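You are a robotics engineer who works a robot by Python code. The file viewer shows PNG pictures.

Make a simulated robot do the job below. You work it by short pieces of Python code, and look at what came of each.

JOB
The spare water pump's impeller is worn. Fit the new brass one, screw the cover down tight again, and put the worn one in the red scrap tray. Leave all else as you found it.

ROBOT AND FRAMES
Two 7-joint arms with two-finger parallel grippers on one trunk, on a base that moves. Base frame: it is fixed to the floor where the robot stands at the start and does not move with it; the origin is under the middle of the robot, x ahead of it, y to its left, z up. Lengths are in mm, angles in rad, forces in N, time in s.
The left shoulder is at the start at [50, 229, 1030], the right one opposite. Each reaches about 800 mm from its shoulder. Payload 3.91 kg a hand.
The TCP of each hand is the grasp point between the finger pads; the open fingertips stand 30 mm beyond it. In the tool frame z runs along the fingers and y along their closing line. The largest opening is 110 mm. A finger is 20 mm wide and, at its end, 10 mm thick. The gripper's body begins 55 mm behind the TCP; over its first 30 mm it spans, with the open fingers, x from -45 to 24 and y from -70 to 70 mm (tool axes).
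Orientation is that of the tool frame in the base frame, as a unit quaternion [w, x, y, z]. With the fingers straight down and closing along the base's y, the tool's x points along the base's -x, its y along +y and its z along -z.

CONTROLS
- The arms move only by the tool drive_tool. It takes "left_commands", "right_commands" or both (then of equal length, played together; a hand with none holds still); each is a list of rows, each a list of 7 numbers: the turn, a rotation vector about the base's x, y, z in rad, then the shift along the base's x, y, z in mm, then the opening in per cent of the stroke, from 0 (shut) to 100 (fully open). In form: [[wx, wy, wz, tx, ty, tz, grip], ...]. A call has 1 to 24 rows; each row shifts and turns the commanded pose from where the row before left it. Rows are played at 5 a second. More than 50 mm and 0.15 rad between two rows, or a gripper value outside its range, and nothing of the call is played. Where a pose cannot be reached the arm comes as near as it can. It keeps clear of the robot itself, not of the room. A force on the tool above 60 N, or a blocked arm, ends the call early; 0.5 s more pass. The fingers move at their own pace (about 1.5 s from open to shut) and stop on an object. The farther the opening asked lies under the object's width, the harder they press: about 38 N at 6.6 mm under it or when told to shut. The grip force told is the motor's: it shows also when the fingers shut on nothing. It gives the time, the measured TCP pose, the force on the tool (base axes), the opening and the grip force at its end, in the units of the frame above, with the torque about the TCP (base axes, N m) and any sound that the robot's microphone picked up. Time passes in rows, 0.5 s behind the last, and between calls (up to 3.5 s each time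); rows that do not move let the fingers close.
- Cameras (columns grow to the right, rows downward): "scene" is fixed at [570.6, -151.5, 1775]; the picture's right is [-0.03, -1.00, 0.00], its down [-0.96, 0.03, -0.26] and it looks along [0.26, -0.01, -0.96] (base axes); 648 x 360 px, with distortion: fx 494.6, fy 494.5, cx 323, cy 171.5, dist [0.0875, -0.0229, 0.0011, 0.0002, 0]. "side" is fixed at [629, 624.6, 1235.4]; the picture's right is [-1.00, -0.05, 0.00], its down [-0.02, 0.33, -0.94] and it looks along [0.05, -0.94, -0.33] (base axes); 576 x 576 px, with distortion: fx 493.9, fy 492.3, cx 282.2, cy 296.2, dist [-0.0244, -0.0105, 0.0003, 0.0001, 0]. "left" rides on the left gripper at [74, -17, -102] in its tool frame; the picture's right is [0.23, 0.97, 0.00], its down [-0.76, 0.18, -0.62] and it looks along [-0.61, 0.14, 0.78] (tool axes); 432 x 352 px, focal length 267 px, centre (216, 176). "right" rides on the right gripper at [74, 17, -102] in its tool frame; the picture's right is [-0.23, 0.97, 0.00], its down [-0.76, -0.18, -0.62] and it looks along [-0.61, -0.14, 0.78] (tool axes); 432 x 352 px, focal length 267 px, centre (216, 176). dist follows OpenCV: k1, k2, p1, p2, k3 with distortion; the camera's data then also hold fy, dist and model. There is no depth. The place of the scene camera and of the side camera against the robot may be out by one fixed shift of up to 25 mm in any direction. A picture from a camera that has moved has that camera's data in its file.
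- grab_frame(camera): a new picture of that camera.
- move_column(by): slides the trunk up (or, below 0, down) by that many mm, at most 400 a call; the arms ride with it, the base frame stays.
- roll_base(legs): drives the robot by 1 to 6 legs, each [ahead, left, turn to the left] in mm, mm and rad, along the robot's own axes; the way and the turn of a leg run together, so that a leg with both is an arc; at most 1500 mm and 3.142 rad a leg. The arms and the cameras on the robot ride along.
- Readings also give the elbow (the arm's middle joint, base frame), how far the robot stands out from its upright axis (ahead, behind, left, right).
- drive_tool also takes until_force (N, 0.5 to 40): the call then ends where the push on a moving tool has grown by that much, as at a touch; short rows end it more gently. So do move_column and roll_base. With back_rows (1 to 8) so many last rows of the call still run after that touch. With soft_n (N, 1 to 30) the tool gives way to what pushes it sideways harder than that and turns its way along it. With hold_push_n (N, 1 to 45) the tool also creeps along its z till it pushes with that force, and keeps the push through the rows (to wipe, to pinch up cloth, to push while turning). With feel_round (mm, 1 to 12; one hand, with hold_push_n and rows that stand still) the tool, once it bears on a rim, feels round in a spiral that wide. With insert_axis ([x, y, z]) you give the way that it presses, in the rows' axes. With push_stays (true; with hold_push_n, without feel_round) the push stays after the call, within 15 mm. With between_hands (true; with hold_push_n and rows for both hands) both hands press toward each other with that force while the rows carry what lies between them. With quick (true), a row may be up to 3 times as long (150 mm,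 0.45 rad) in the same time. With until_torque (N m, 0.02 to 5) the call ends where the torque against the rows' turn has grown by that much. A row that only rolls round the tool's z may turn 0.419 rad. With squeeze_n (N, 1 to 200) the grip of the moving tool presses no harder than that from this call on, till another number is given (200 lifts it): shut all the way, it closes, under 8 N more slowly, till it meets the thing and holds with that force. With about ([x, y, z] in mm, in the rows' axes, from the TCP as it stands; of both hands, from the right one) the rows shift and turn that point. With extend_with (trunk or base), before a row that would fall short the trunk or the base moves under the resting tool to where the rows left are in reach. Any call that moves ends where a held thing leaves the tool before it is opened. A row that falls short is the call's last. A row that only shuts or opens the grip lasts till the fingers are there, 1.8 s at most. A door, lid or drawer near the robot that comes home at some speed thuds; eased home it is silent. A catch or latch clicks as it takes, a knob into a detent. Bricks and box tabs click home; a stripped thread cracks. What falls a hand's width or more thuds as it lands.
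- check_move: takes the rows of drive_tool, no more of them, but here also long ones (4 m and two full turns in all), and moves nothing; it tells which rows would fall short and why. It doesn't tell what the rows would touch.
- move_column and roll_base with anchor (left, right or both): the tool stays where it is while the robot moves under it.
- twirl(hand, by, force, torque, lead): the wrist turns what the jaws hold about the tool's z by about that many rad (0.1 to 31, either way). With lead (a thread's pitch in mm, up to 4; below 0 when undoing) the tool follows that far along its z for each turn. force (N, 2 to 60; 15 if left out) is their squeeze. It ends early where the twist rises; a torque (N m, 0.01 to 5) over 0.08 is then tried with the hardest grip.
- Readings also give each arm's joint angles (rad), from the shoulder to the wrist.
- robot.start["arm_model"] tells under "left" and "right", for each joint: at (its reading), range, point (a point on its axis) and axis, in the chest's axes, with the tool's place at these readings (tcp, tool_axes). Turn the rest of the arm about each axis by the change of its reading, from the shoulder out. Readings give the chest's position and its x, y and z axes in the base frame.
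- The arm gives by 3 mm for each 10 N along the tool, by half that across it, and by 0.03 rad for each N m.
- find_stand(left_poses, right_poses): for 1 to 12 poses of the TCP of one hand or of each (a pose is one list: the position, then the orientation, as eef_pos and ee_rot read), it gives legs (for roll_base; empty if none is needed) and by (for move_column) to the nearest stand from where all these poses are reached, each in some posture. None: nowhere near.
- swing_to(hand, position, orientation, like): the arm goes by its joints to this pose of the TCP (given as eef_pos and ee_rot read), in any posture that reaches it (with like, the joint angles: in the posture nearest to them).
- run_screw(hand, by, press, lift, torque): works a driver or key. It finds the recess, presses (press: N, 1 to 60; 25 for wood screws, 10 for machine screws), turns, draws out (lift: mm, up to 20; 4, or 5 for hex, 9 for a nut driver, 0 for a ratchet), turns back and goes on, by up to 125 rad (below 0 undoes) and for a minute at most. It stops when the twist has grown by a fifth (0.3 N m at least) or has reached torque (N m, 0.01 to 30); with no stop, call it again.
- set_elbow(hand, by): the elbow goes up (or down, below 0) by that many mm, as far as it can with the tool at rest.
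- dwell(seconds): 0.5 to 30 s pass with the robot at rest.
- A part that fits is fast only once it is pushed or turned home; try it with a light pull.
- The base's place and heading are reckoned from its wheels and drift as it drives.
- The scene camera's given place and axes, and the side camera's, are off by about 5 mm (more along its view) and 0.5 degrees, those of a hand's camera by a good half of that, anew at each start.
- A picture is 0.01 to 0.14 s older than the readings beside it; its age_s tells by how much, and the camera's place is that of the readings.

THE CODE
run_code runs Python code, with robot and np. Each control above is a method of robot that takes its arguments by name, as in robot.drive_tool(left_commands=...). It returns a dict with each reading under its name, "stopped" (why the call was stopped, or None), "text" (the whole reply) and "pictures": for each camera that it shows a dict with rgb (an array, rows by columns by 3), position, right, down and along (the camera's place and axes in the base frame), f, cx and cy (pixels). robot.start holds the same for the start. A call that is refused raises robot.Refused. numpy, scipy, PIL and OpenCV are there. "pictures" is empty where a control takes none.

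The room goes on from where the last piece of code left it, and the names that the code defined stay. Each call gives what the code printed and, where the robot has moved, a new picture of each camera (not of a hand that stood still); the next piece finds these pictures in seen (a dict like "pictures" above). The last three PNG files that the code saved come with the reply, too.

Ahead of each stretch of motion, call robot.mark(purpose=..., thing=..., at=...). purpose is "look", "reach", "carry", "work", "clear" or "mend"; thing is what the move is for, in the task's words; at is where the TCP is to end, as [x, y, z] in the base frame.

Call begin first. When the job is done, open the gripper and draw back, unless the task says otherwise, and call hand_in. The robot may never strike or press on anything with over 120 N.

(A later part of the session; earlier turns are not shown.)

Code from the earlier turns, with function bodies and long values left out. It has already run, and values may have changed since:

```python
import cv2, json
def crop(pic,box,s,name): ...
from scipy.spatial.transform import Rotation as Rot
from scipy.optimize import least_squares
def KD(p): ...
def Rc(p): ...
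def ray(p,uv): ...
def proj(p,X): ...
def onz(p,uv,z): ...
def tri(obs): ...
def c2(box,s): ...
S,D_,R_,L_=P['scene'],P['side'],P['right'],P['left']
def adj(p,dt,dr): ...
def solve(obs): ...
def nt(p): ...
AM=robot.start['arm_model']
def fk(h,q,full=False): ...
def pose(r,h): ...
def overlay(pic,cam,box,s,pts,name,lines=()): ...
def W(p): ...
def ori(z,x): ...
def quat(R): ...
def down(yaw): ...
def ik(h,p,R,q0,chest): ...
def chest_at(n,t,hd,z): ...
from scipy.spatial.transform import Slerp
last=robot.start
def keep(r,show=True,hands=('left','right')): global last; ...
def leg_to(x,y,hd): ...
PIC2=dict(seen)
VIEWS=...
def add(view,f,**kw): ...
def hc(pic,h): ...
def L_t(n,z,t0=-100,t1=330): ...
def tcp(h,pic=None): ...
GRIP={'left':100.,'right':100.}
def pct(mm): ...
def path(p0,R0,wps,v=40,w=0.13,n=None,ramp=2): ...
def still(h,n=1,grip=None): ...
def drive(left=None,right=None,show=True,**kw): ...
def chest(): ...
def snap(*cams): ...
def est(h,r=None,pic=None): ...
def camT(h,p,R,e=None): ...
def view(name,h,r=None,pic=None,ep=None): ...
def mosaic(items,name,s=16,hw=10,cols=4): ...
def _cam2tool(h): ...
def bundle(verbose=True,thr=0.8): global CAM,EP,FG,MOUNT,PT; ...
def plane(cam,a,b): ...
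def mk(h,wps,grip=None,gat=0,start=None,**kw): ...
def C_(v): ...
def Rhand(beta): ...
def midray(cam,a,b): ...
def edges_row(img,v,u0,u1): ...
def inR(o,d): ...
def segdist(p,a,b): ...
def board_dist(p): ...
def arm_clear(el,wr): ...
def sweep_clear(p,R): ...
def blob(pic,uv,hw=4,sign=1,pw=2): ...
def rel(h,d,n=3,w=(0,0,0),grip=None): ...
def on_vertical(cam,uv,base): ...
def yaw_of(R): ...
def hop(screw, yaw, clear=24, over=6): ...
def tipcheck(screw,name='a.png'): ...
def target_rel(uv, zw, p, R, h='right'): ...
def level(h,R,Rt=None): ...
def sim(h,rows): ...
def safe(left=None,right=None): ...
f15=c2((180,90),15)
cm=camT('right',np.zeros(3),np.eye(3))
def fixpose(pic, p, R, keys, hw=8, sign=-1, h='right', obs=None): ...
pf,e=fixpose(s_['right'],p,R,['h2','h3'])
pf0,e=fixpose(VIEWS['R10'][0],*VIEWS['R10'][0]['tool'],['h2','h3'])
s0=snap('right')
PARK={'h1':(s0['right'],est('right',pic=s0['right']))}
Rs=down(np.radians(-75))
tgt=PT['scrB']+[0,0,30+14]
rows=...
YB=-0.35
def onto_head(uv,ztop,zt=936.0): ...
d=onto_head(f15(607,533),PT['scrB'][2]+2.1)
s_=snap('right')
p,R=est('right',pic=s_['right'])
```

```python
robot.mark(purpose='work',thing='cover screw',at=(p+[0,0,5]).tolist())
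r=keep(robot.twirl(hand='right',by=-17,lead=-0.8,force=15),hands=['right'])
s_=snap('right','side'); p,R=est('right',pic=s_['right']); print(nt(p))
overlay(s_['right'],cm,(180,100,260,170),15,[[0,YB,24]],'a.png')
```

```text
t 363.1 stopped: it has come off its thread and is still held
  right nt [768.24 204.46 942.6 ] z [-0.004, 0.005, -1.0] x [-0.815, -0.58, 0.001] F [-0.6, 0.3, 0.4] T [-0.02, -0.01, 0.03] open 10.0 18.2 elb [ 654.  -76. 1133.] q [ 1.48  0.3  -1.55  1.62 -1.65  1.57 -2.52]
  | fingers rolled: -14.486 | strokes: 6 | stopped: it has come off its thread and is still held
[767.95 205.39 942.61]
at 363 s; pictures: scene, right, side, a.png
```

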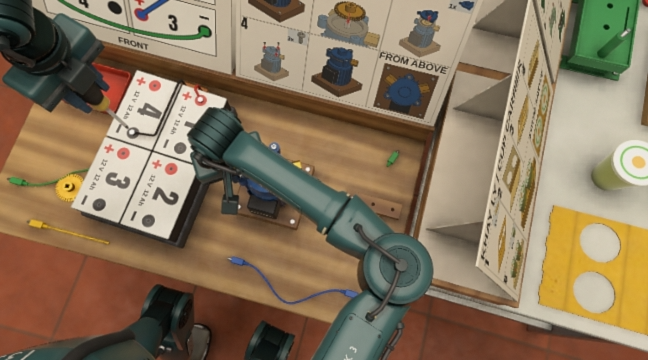

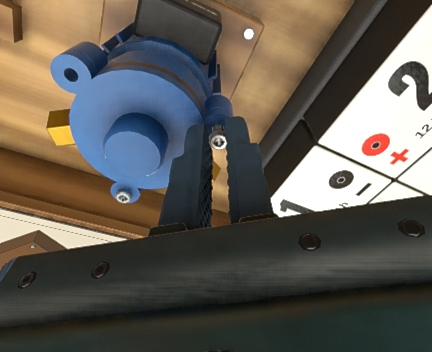

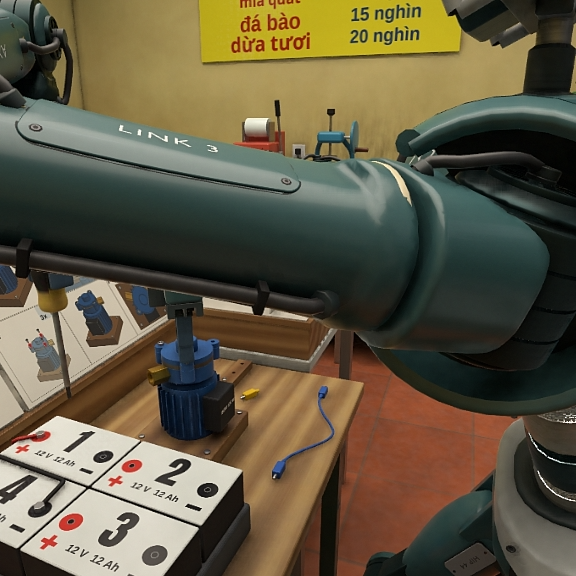

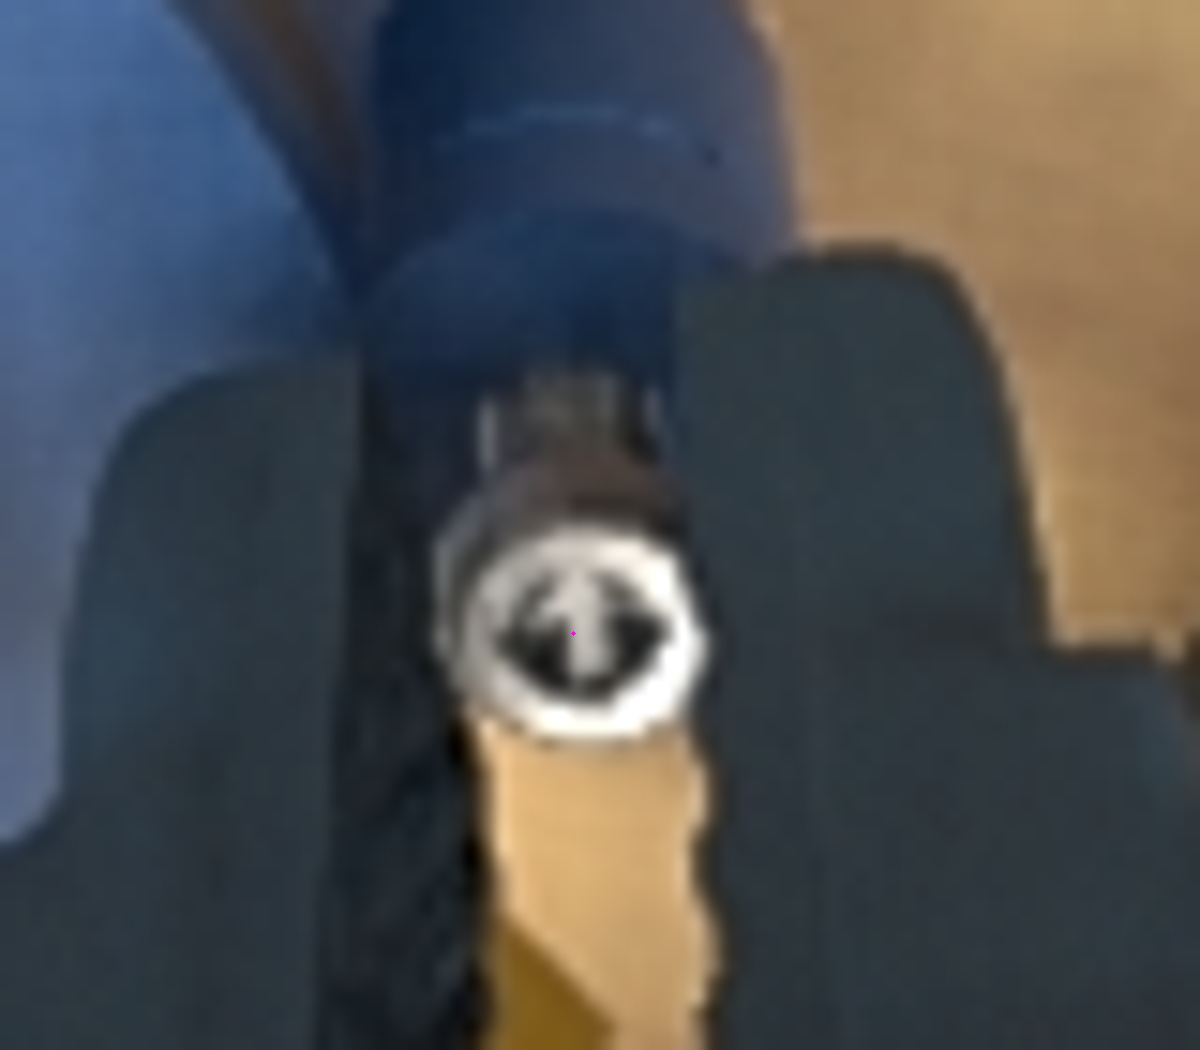

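```python
YB=-0.25
for uv in[(411,271),(422,215),(431,170)]: print('box rear edge',nt(onz(CAM['S'],uv,853)))
overlay(S,CAM['S'],(380,150,480,300),8,[],'a.png',[[W([n,-136,853]) for n in(690,750,816,900)]])
overlay(PIC2['right'],CAM['R2'],(110,0,230,150),8,[],'b.png',[[W([n,-136,853]) for n in(770,816,900)]])
def swivel(h,q,p,R,dz):
    ch=chest(); cp,cR=ch; pl=cR.T@(p-cp); Rl=cR.T@R; lo,hi=np.array(AM[h]['range']).T
    z0=fk(h,q,True)[2][3][2]
    def res(x):
        T,O,pp,_=fk(h,x,True); return np.r_[(T-pl),300*Rot.from_matrix(O@Rl.T).as_rotvec(),.2*(pp[3][2]-z0-dz),0.3*(x-q)]
    return least_squares(res,np.clip(q,lo+1e-3,hi-1e-3),bounds=(lo,hi)).x
def sim(h,rows,dz=0):
    q=np.array(last[h+'_joint angles']); p,R=est(h); out=[]
    if dz: q=swivel(h,q,p,R,dz)
    for row in rows:
        p=p+row[3:6]; R=Rot.from_rotvec(row[:3]).as_matrix()@R; q,e,el=ik(h,p,R,q,chest()); out.append((arm_clear(nt(el),nt(p-190*R[:,2])),e))
    return 'min clearance to board %.0f, ik err %.1f, elbow %s q %s'%(min(o[0] for o in out),max(o[1] for o in out),nt(el).round(),q)
def to_strip(k,Rh,zend=52):
    p,R=est('right'); R0=down(yaw_of(R)); goal=PT[k]-Rh[:,2]*zend; sl_=Slerp([0,1],Rot.from_matrix([R0,Rh]))
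    pn=nt(p); mid=W([(pn[0]+815)/2,max(nt(goal)[1]+60,20),975 if pn[1]>150 else 950])
    return mk('right',[(p+[0,0,14],R0),(p+[0,0,32],R0),(mid,sl_(.75).as_matrix()),(goal+[0,0,50],Rh),(goal,Rh)],v=26,w=.135,ramp=2.5)
for k in('h2','h3'):
    for dz in(0,40,80,110):
        rows=to_strip(k,down(np.radians(-90 if k=='h3' else -40)),31); print(k,dz,len(rows),sim('right',rows,dz))
```

```text
box rear edge [ 690.91 -138.65  853.  ]
box rear edge [ 797.74 -136.22  853.  ]
box rear edge [ 888.71 -134.11  853.  ]
h2 0 19 min clearance to board -3, ik err 0.0, elbow [ 570. -190. 1073.] q [ 1.21  0.74 -1.6   1.38 -1.79  1.25 -1.85]
h2 40 19 min clearance to board -7, ik err 0.0, elbow [ 584. -186. 1106.] q [ 1.37  0.72 -1.87  1.38 -1.64  1.13 -1.83]
h2 80 19 min clearance to board -4, ik err 0.0, elbow [ 599. -175. 1139.] q [ 1.53  0.66 -2.13  1.38 -1.48  0.99 -1.83]
h2 110 19 min clearance to board 4, ik err 0.0, elbow [ 611. -160. 1165.] q [ 1.64  0.59 -2.34  1.38 -1.32  0.87 -1.85]
h3 0 25 min clearance to board -14, ik err 0.0, elbow [ 556. -203. 1076.] q [ 1.2   0.8  -1.58  1.33 -1.77  1.25 -1.08]
h3 40 25 min clearance to board -17, ik err 0.0, elbow [ 572. -200. 1111.] q [ 1.39  0.78 -1.89  1.33 -1.6   1.11 -1.07]
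h3 80 25 min clearance to board -20, ik err 0.0, elbow [ 589. -187. 1147.] q [ 1.57  0.71 -2.21  1.33 -1.4   0.95 -1.08]
h3 110 25 min clearance to board -11, ik err 0.0, elbow [ 605. -167. 1176.] q [ 1.69  0.62 -2.46  1.33 -1.2   0.82 -1.13]
at 363 s; pictures: a.png, b.png
```

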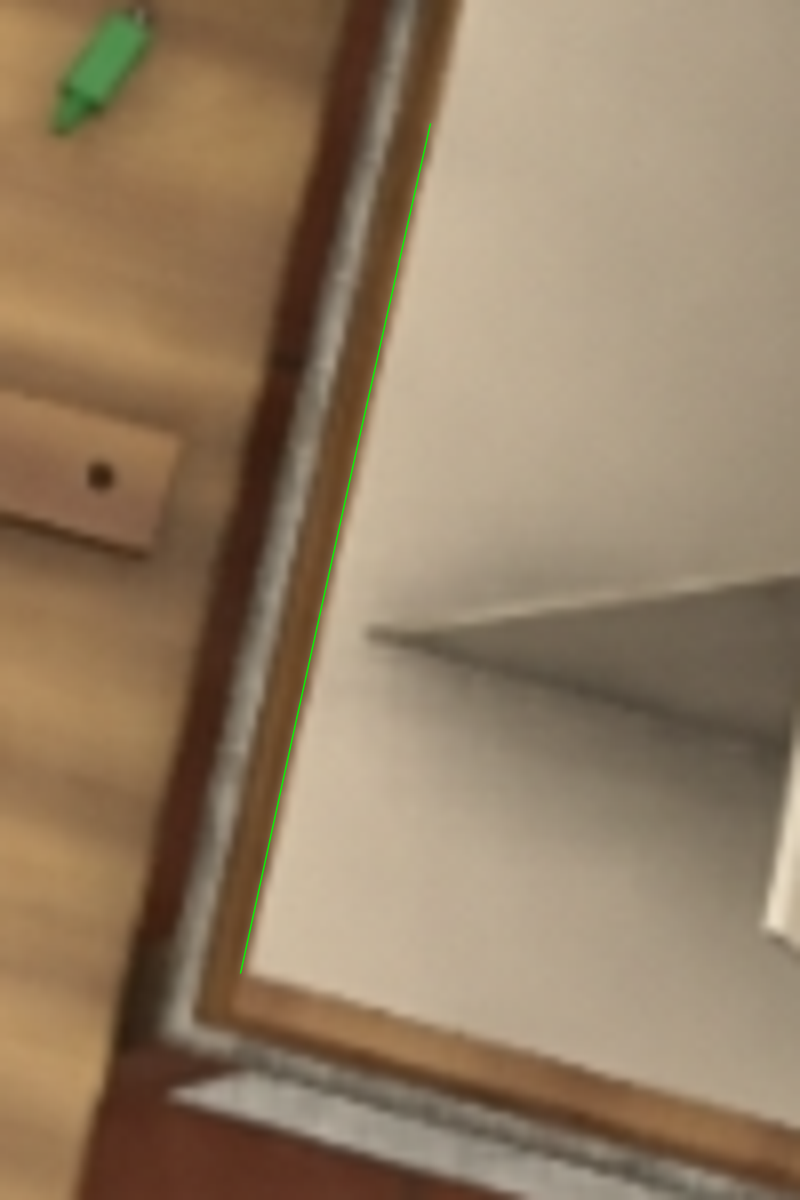

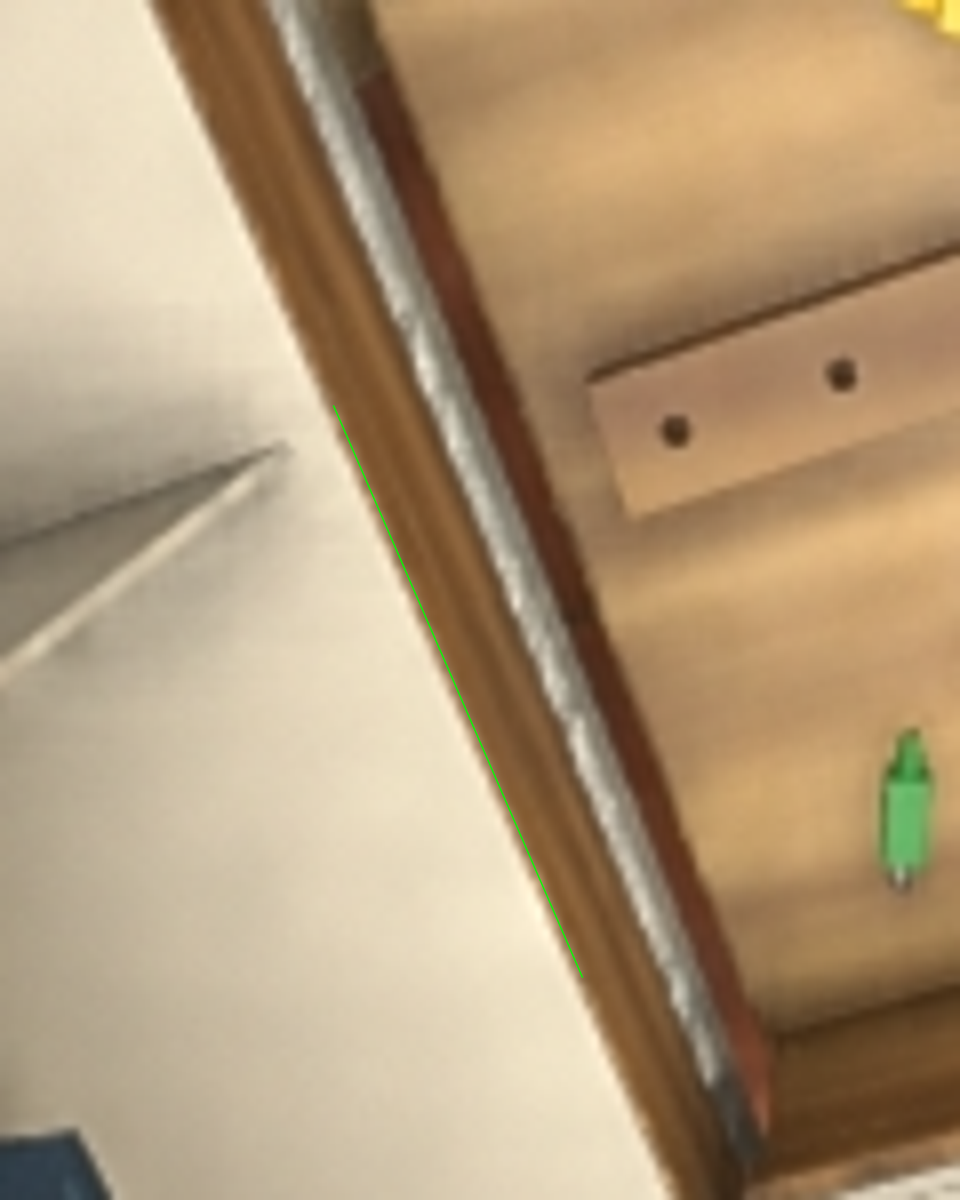

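```python
def gus_dist(p): return segdist(p,np.array([771.,-147,853]),np.array([767.,-190,1058]))
def arm_clear(el,wr):
    out=[]
    for s in np.linspace(0,1,13):
        x=el+(wr-el)*s; rad=48 if s<.15 else 45 if s>.9 else 38
        out.append(min(board_dist(x),gus_dist(x))-rad)
    return min(out)
def to_strip(k,Rh,zend=52):
    p,R=est('right'); R0=down(yaw_of(R)); goal=PT[k]-Rh[:,2]*zend; sl_=Slerp([0,1],Rot.from_matrix([R0,Rh]))
    pn=nt(p); mid=W([(pn[0]+815)/2+5,60,965 if pn[1]>150 else 950])
    return mk('right',[(p+[0,0,14],R0),(p+[0,0,32],R0),(mid,sl_(.6).as_matrix()),(W([816,min(-8,nt(goal)[1]+35),850]),sl_(.95).as_matrix()),(goal,Rh)],v=27,w=.135,ramp=2.5)
for k in('h2','h3'):
    for dz in(0,-40,-80):
        rows=to_strip(k,down(np.radians(-90 if k=='h3' else -30)),52); print(k,dz,len(rows),sim('right',rows,dz))
```

```text
h2 0 17 min clearance to board 24, ik err 0.0, elbow [ 569. -195. 1083.] q [ 1.24  0.76 -1.59  1.42 -1.77  1.29 -2.01]
h2 -40 17 min clearance to board 29, ik err 0.0, elbow [ 557. -190. 1048.] q [ 1.07  0.74 -1.31  1.42 -1.92  1.42 -2.05]
h2 -80 17 min clearance to board 49, ik err 0.0, elbow [ 545. -177. 1010.] q [ 0.89  0.69 -1.02  1.42 -2.08  1.56 -2.11]
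h3 0 22 min clearance to board 15, ik err 0.0, elbow [ 554. -208. 1084.] q [ 1.22  0.82 -1.56  1.37 -1.76  1.29 -1.07]
h3 -40 22 min clearance to board 27, ik err 0.0, elbow [ 541. -202. 1044.] q [ 1.01  0.8  -1.22  1.37 -1.93  1.44 -1.11]
h3 -80 22 min clearance to board 31, ik err 0.0, elbow [ 530. -181.  998.] q [ 0.8   0.7  -0.84  1.38 -2.15  1.61 -1.2 ]
at 363 s; pictures: none, as the robot has not moved
```

```python
GRIP['right']=0.
rows=to_strip('h2',down(np.radians(-30)),52)
if safe(right=rows):
    robot.mark(purpose='carry',thing='cover screw',at=(PT['h2']+[0,0,32]).tolist())
    r=drive(right=rows)
    s_=snap('right','side','scene'); p,R=est('right',pic=s_['right'])
    overlay(s_['right'],camT('right',p,R),(180,90,260,160),15,[PT['h2'],p+R@[0,YB,24],p+R@[0,YB,41]],'a.png'); crop(s_['scene'],(340,130,540,360),5,'b.png'); crop(s_['right'],(230,60,330,140),12,'c.png')
```

```text
t 366.8 stopped: None
  right nt [816.37 -47.53 807.4 ] z [-0.001, -0.006, -1.0] x [-0.868, 0.496, -0.002] F [0.6, 0.0, -0.1] T [0.05, -0.01, 0.0] open 9.4 36.8 elb [ 568. -198. 1084.] q [ 1.23  0.76 -1.57  1.41 -1.79  1.31 -2.02]
  | right joints allow a turn about the tool's z of: [5.061, -0.873]
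at 367 s; pictures: scene, right, side, a.png, b.png, c.png
```

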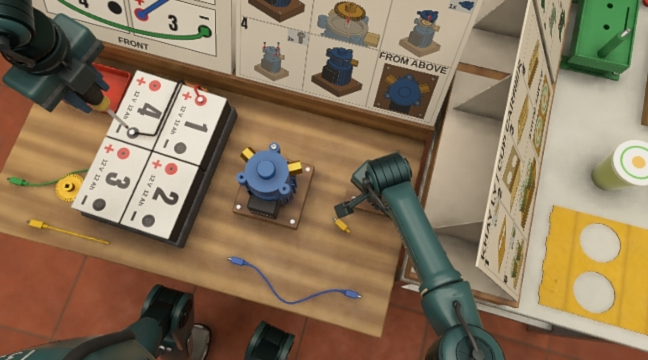

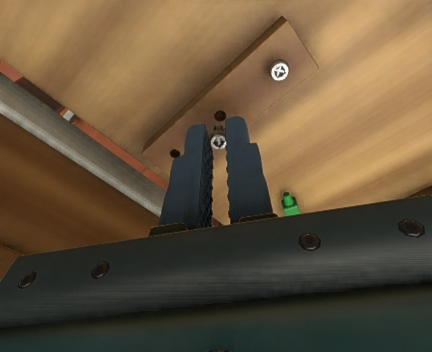

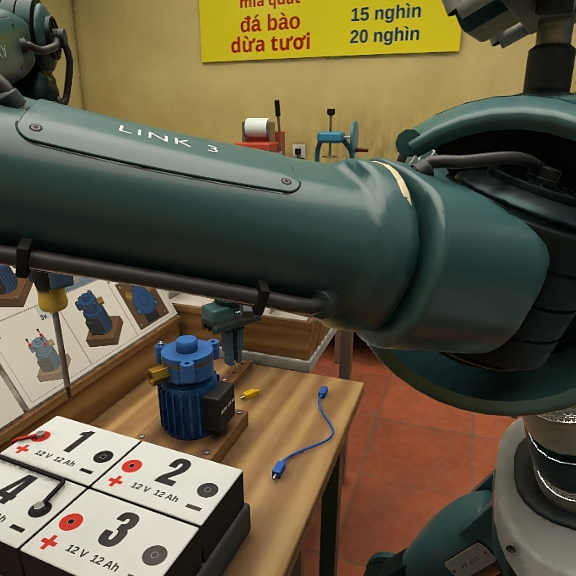

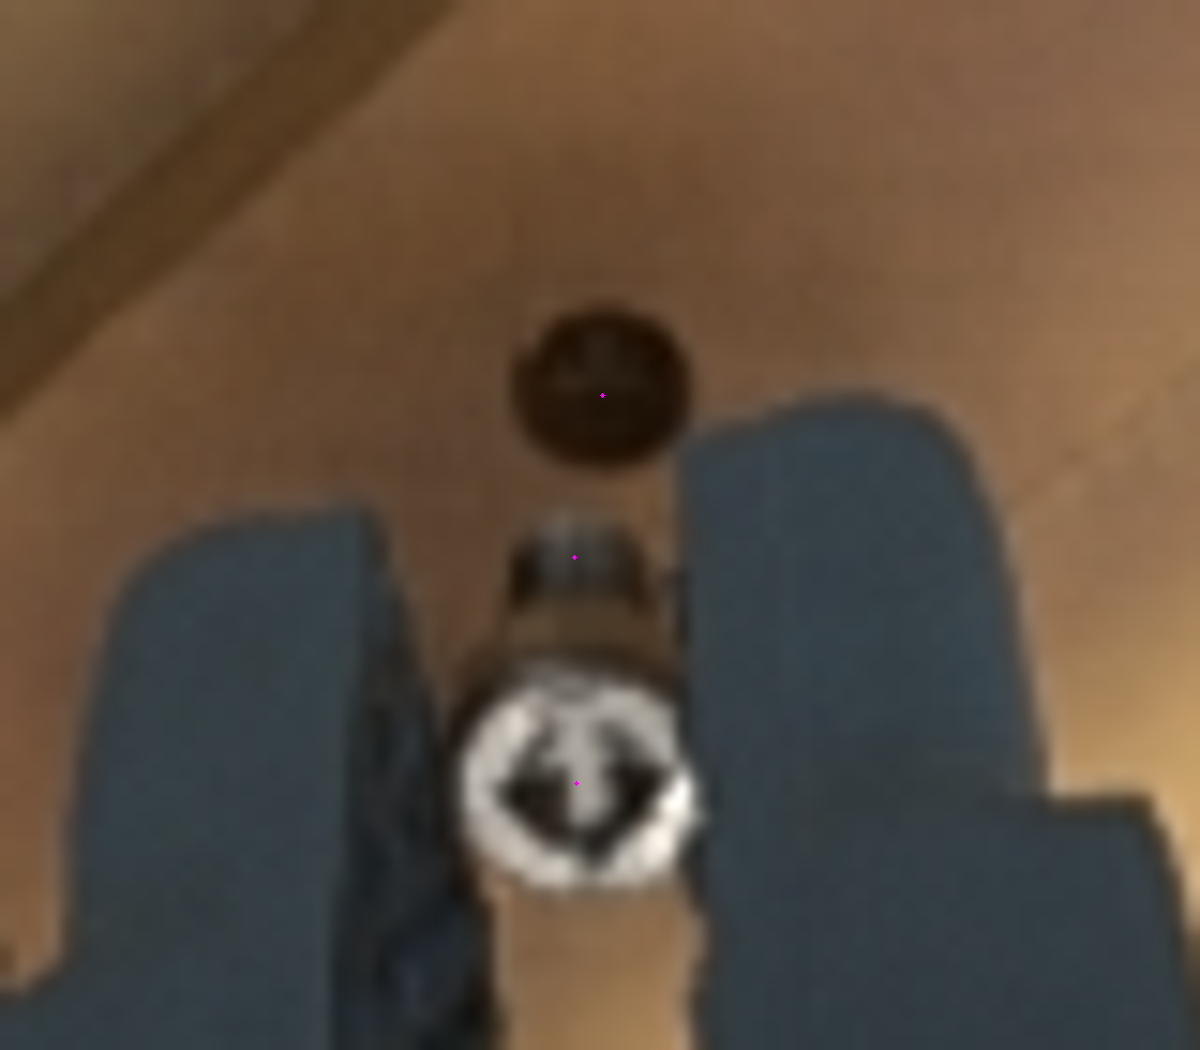

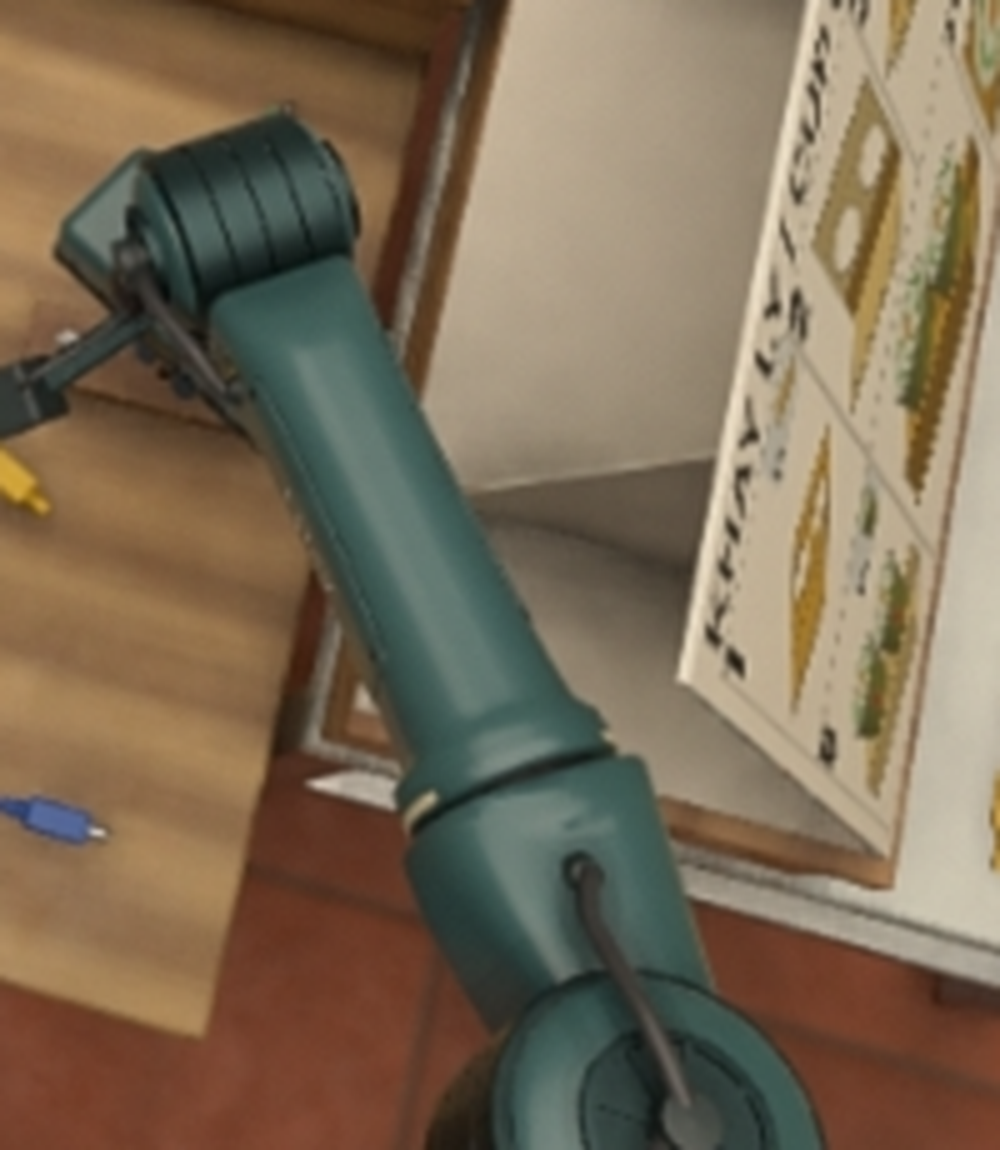

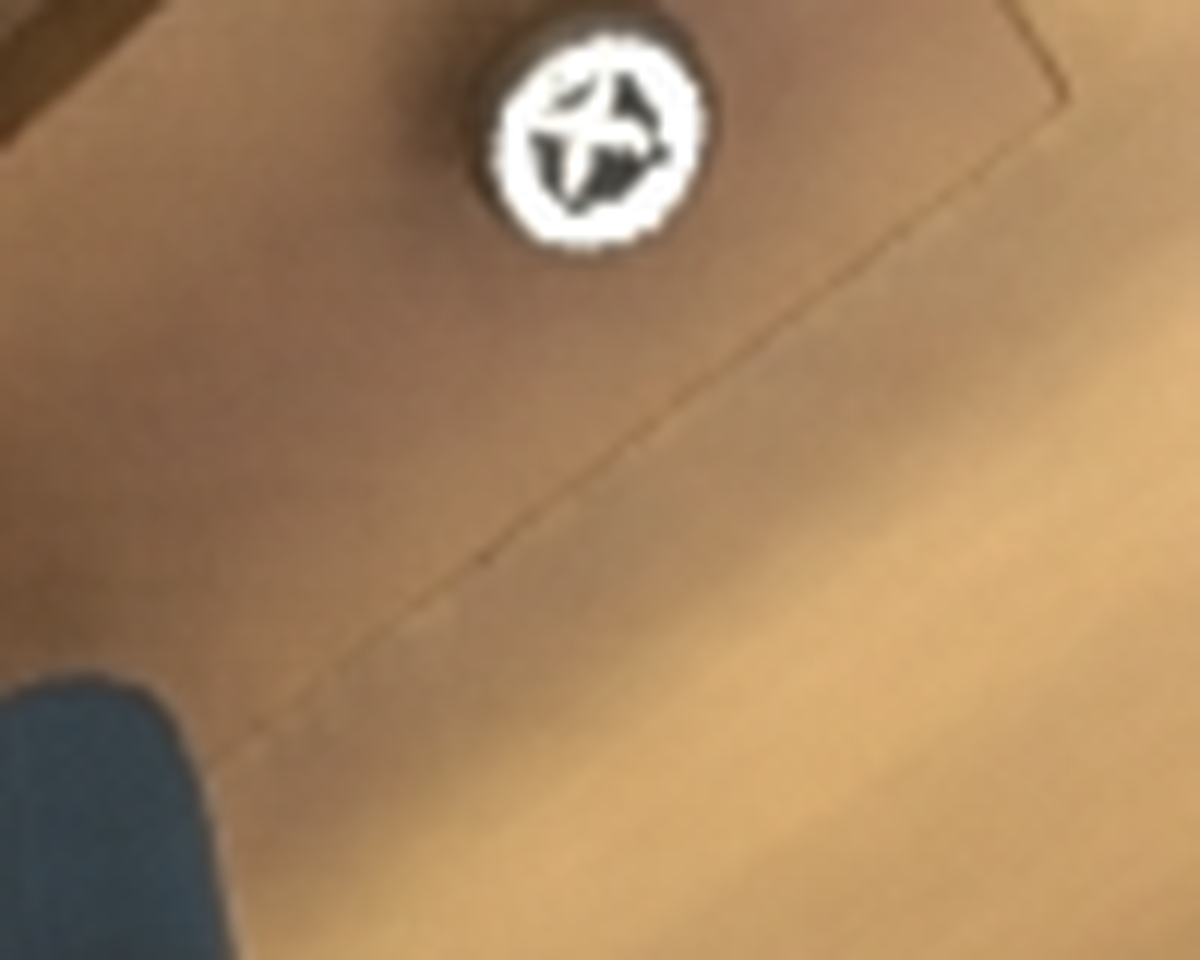

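```python
print('parked head',on_vertical(camT('right',p,R),c2((230,60),12)(599,141),PT['h1']))
hole=onz(camT('right',p,R),f15(603,388),PT['h2'][2]); d=hole-(p+R@[0,-.15,41]); print(nt(d))
rows=rel('right',[d[0],d[1],-7],3)+[[0,0,0,0,0,-2.2,0.]]*6+[[0,0,0,0,0,-1,0.]]
r=drive(right=rows,until_force=4)
s_=snap('right'); p,R=est('right',pic=s_['right']); print(nt(p))
overlay(s_['right'],camT('right',p,R),(180,100,260,170),15,[PT['h2'],p+R@[0,YB,24]],'a.png')
```

```text
parked head (np.float64(6.409970580380676), np.float64(0.9731764498116822))
[ -0.88   2.26 -10.43]
t 369.4 stopped: stopped in row 10 (right hand): the force on the tool changed by as much as was asked; the commanded pose now lies on the row's line, as far along as the tool got
  right nt [816.5  -43.83 788.1 ] z [-0.003, -0.006, -1.0] x [-0.868, 0.496, -0.001] F [-1.0, -0.9, 0.3] T [-0.05, 0.03, -0.01] open 9.4 36.9 elb [ 569. -186. 1074.] q [ 1.2   0.74 -1.58  1.38 -1.8   1.27 -2.02]
  | right joints allow a turn about the tool's z of: [5.061, -0.873] | stopped in row 10 (right hand): the force on the tool changed by as much as was asked; the commanded pose now lies on the row's line, as far along as the tool got
[815.39 -44.45 787.67]
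at 369 s; pictures: scene, right, side, a.png
```

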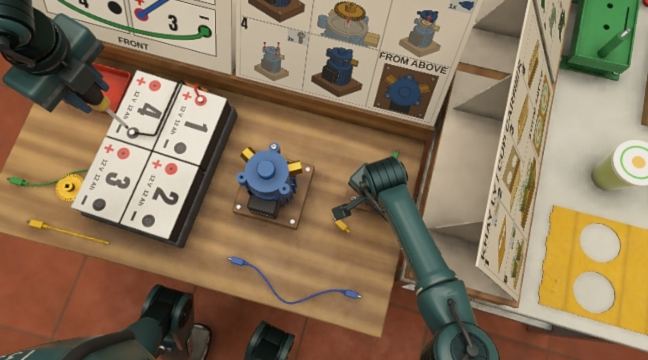

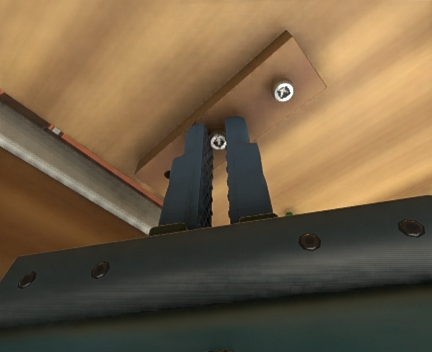

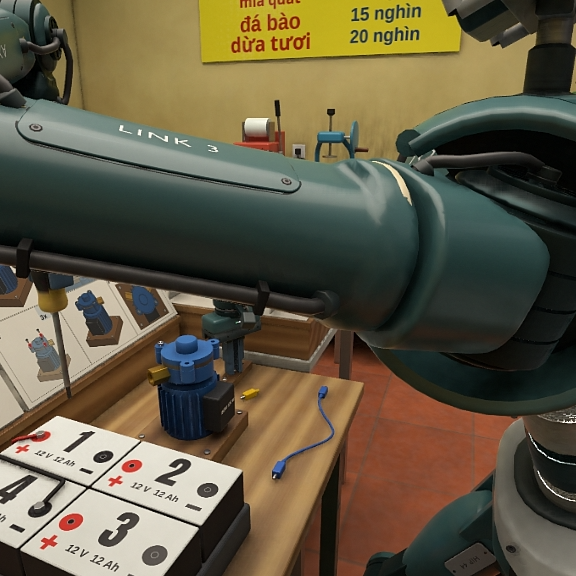

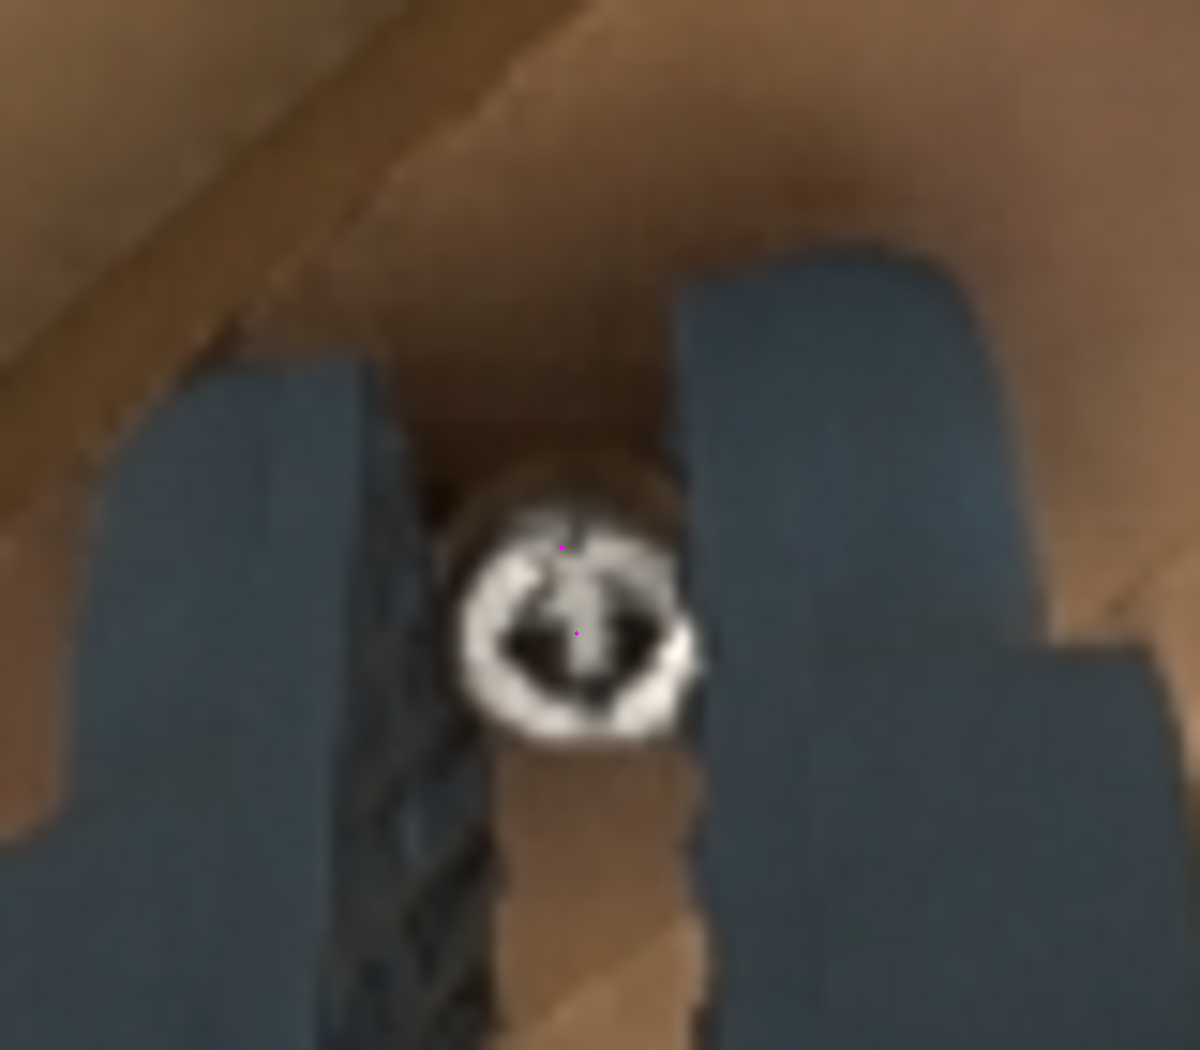

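```python
def from_strip(tgt,Rs,grip=None,up=20,over=22):
    p,R=est('right'); sl_=Slerp([0,1],Rot.from_matrix([R,Rs])); pn=nt(p)
    w=[(p-R[:,2]*up,R),(W([816,max(pn[1]+8,min(-5,pn[1]+40)),855]),sl_(.08).as_matrix()),(W([(816+nt(tgt)[0])/2,60,965]),sl_(.5).as_matrix()),(tgt+[0,0,over],Rs),(tgt,Rs)]
    return mk('right',w,v=34,w=.135,ramp=2.5,grip=grip)
robot.mark(purpose='clear',thing='cover screw',at=(p+[0,0,30]).tolist())
r=drive(right=still('right',1,pct(18)),show=False)
s0=snap('right'); PARK['h2']=(s0['right'],est('right',pic=s0['right']))
overlay(s0['right'],cm,(180,100,260,170),15,[[0,YB,24]],'a.png')
rows=from_strip(PT['scrA']+[0,0,44],down(np.radians(-75)),over=26)
print(len(rows),sim('right',rows))
if safe(right=rows):
    robot.mark(purpose='reach',thing='cover screw',at=(PT['scrA']+[0,0,27]).tolist())
    r=drive(right=rows)
    s_=snap('right','side'); p,R=est('right',pic=s_['right'])
    overlay(s_['right'],camT('right',p,R),(180,90,260,160),15,[PT['scrA']+[0,0,1.2]],'b.png'); crop(s_['side'],(145,300,275,400),8,'c.png')
```

```text
13 min clearance to board 24, ik err 0.0, elbow [ 654.  -74. 1132.] q [ 1.47  0.3  -1.47  1.36 -1.68  1.62 -0.85]
t 373.1 stopped: None
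  right nt [837.07 162.98 950.6 ] z [0.003, -0.006, -1.0] x [-0.255, 0.967, -0.007] F [-0.4, 0.1, 0.7] T [0.01, -0.02, -0.02] open 17.8 0.0 elb [ 651.  -74. 1129.] q [ 1.46  0.3  -1.46  1.36 -1.7   1.63 -0.85]
  | right joints allow a turn about the tool's z of: [3.84, -2.094]
at 373 s; pictures: scene, right, side, a.png, b.png, c.png
```

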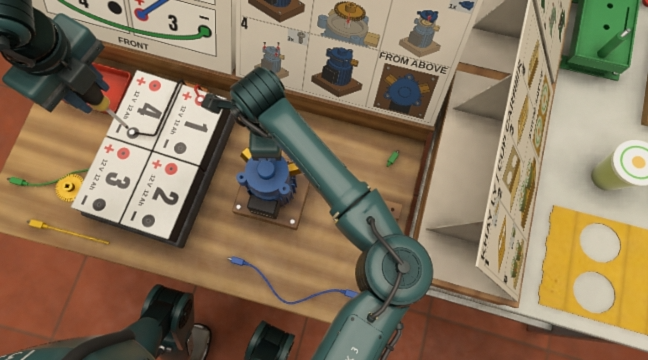

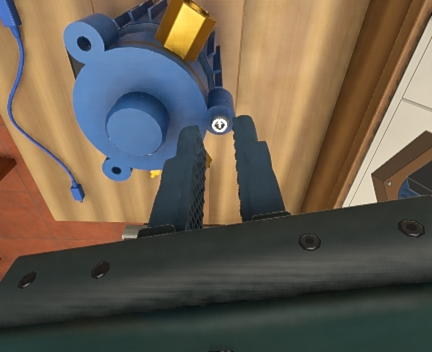

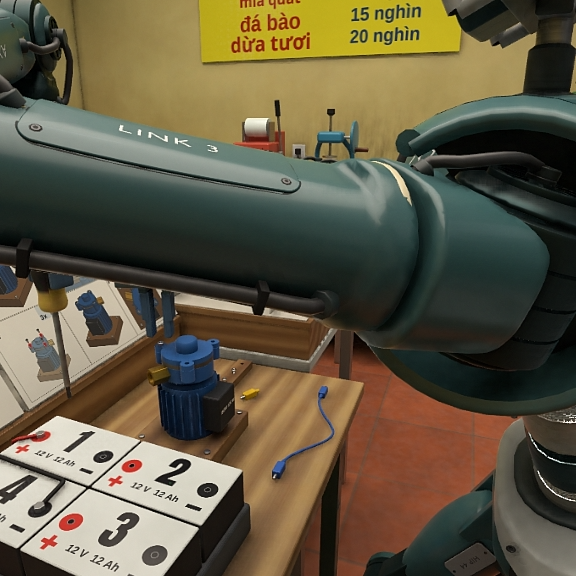

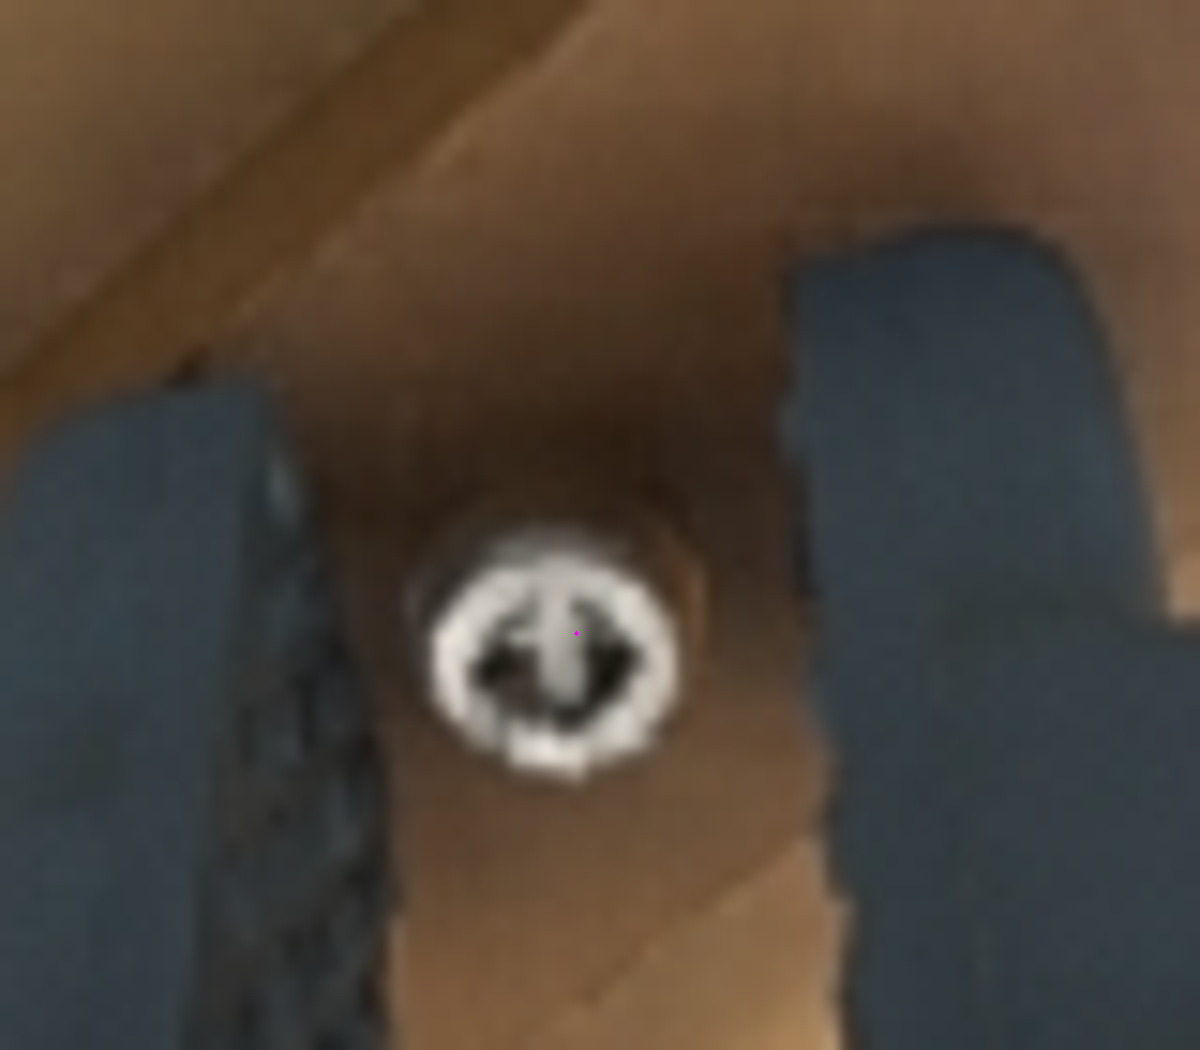

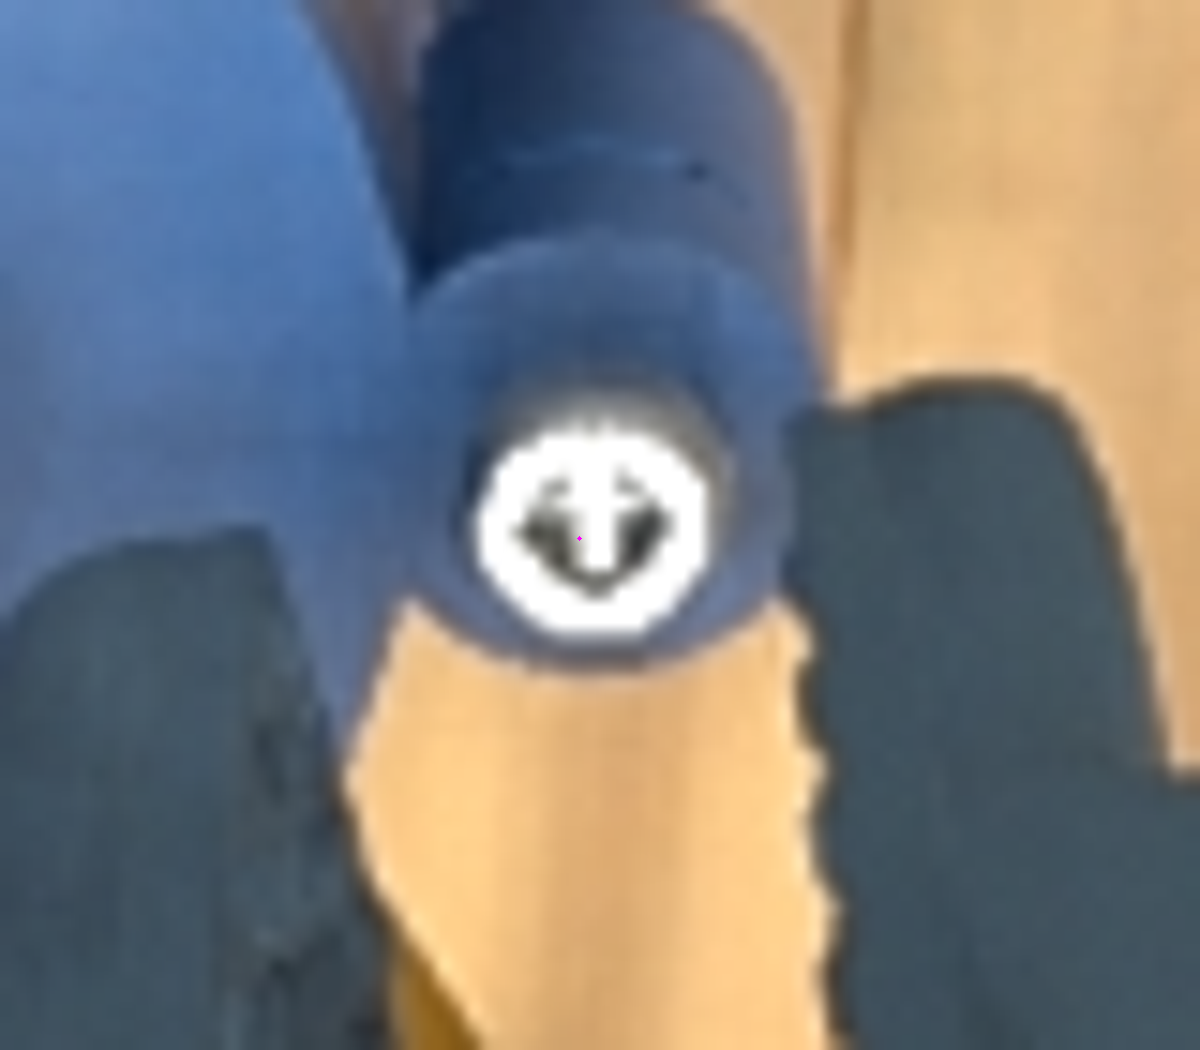

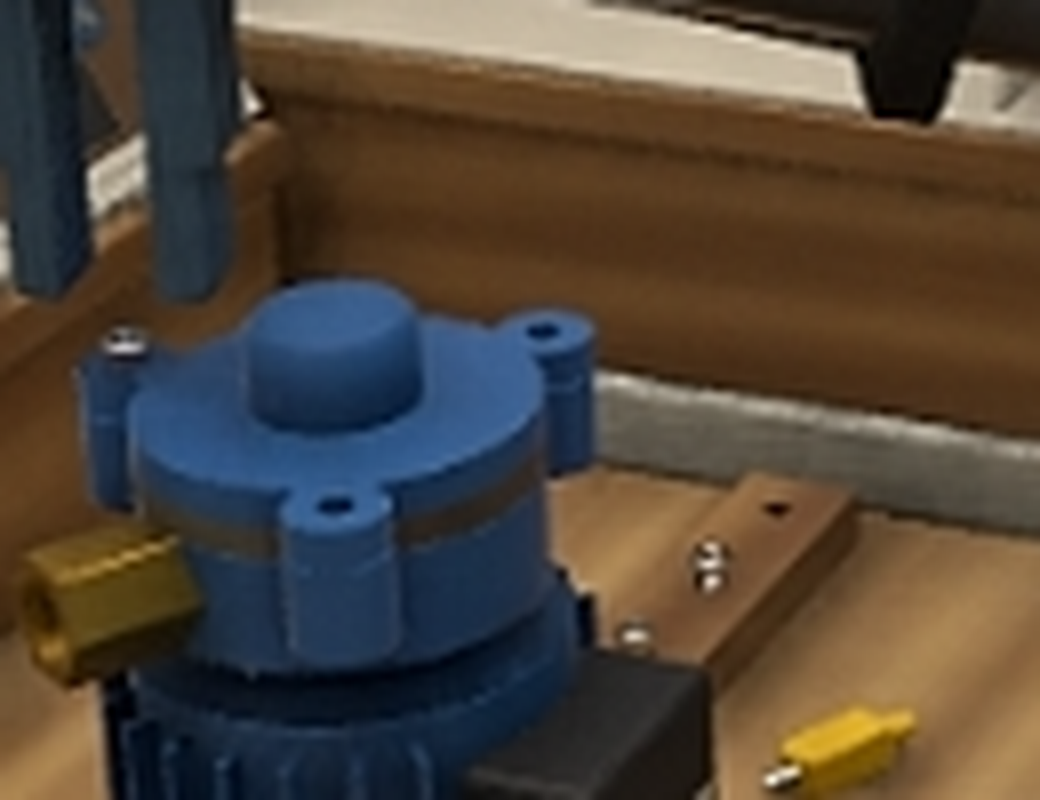

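```python
d=onto_head(f15(594,530),PT['scrA'][2]+1.2)
r=drive(right=rel('right',d,4,w=level('right',R)*.6),until_force=4,show=False)
s_=snap('right'); p,R=est('right',pic=s_['right']); print(nt(p),r['stopped'])
overlay(s_['right'],cm,(180,100,260,170),15,[[0,YB,p[2]-PT['scrA'][2]-1.2]],'a.png')
def head_uv(pic,guess,hw=11):
    # centre of the bright head: centroid of its filled outline
    u,v=int(round(guess[0])),int(round(guess[1])); g=pic['rgb'][v-hw-3:v+hw+4,u-hw-3:u+hw+4].astype(np.float32).min(axis=2)
    G=cv2.resize(g,None,fx=8,fy=8,interpolation=cv2.INTER_CUBIC); m=(G>max(130,.62*G.max())).astype(np.uint8)
    yy,xx=np.nonzero(m); k=np.hypot(xx-G.shape[1]/2,yy-G.shape[0]/2)<(hw+1)*8; hull=cv2.convexHull(np.c_[xx[k],yy[k]].astype(np.int32)); M=cv2.moments(hull)
    return (u-hw-3+(M['m10']/M['m00']+.5)/8-.5,v-hw-3+(M['m01']/M['m00']+.5)/8-.5)
zt=p[2]-PT['scrA'][2]-1.2; off=onz(cm,head_uv(s_['right'],proj(cm,[0,0,zt])),zt); print('head in tool',off)
if np.hypot(off[0],off[1]-YB)<1.2:
    robot.mark(purpose='work',thing='cover screw',at=(p+[0,0,6]).tolist())
    r=keep(robot.twirl(hand='right',by=-25,lead=-0.8,force=15),hands=['right'])
    s_=snap('right','side'); p,R=est('right',pic=s_['right']); overlay(s_['right'],cm,(180,100,260,170),15,[[0,YB,24]],'b.png')
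```

```text
move [  0.8    1.44 -14.98]
[837.92 164.46 938.09] None
head in tool [-0.88 -0.05 27.31]
t 439.1 stopped: None
  right nt [838.14 164.97 941.  ] z [-0.001, 0.004, -1.0] x [-0.898, -0.44, -0.0] F [-0.2, 0.0, 0.5] T [0.01, -0.03, -0.01] open 17.4 0.1 elb [ 654.  -76. 1140.] q [ 1.49  0.3  -1.55  1.35 -1.64  1.55 -2.62]
  | fingers rolled: -17.453 | strokes: 7
at 439 s; pictures: scene, right, side, a.png, b.png
```

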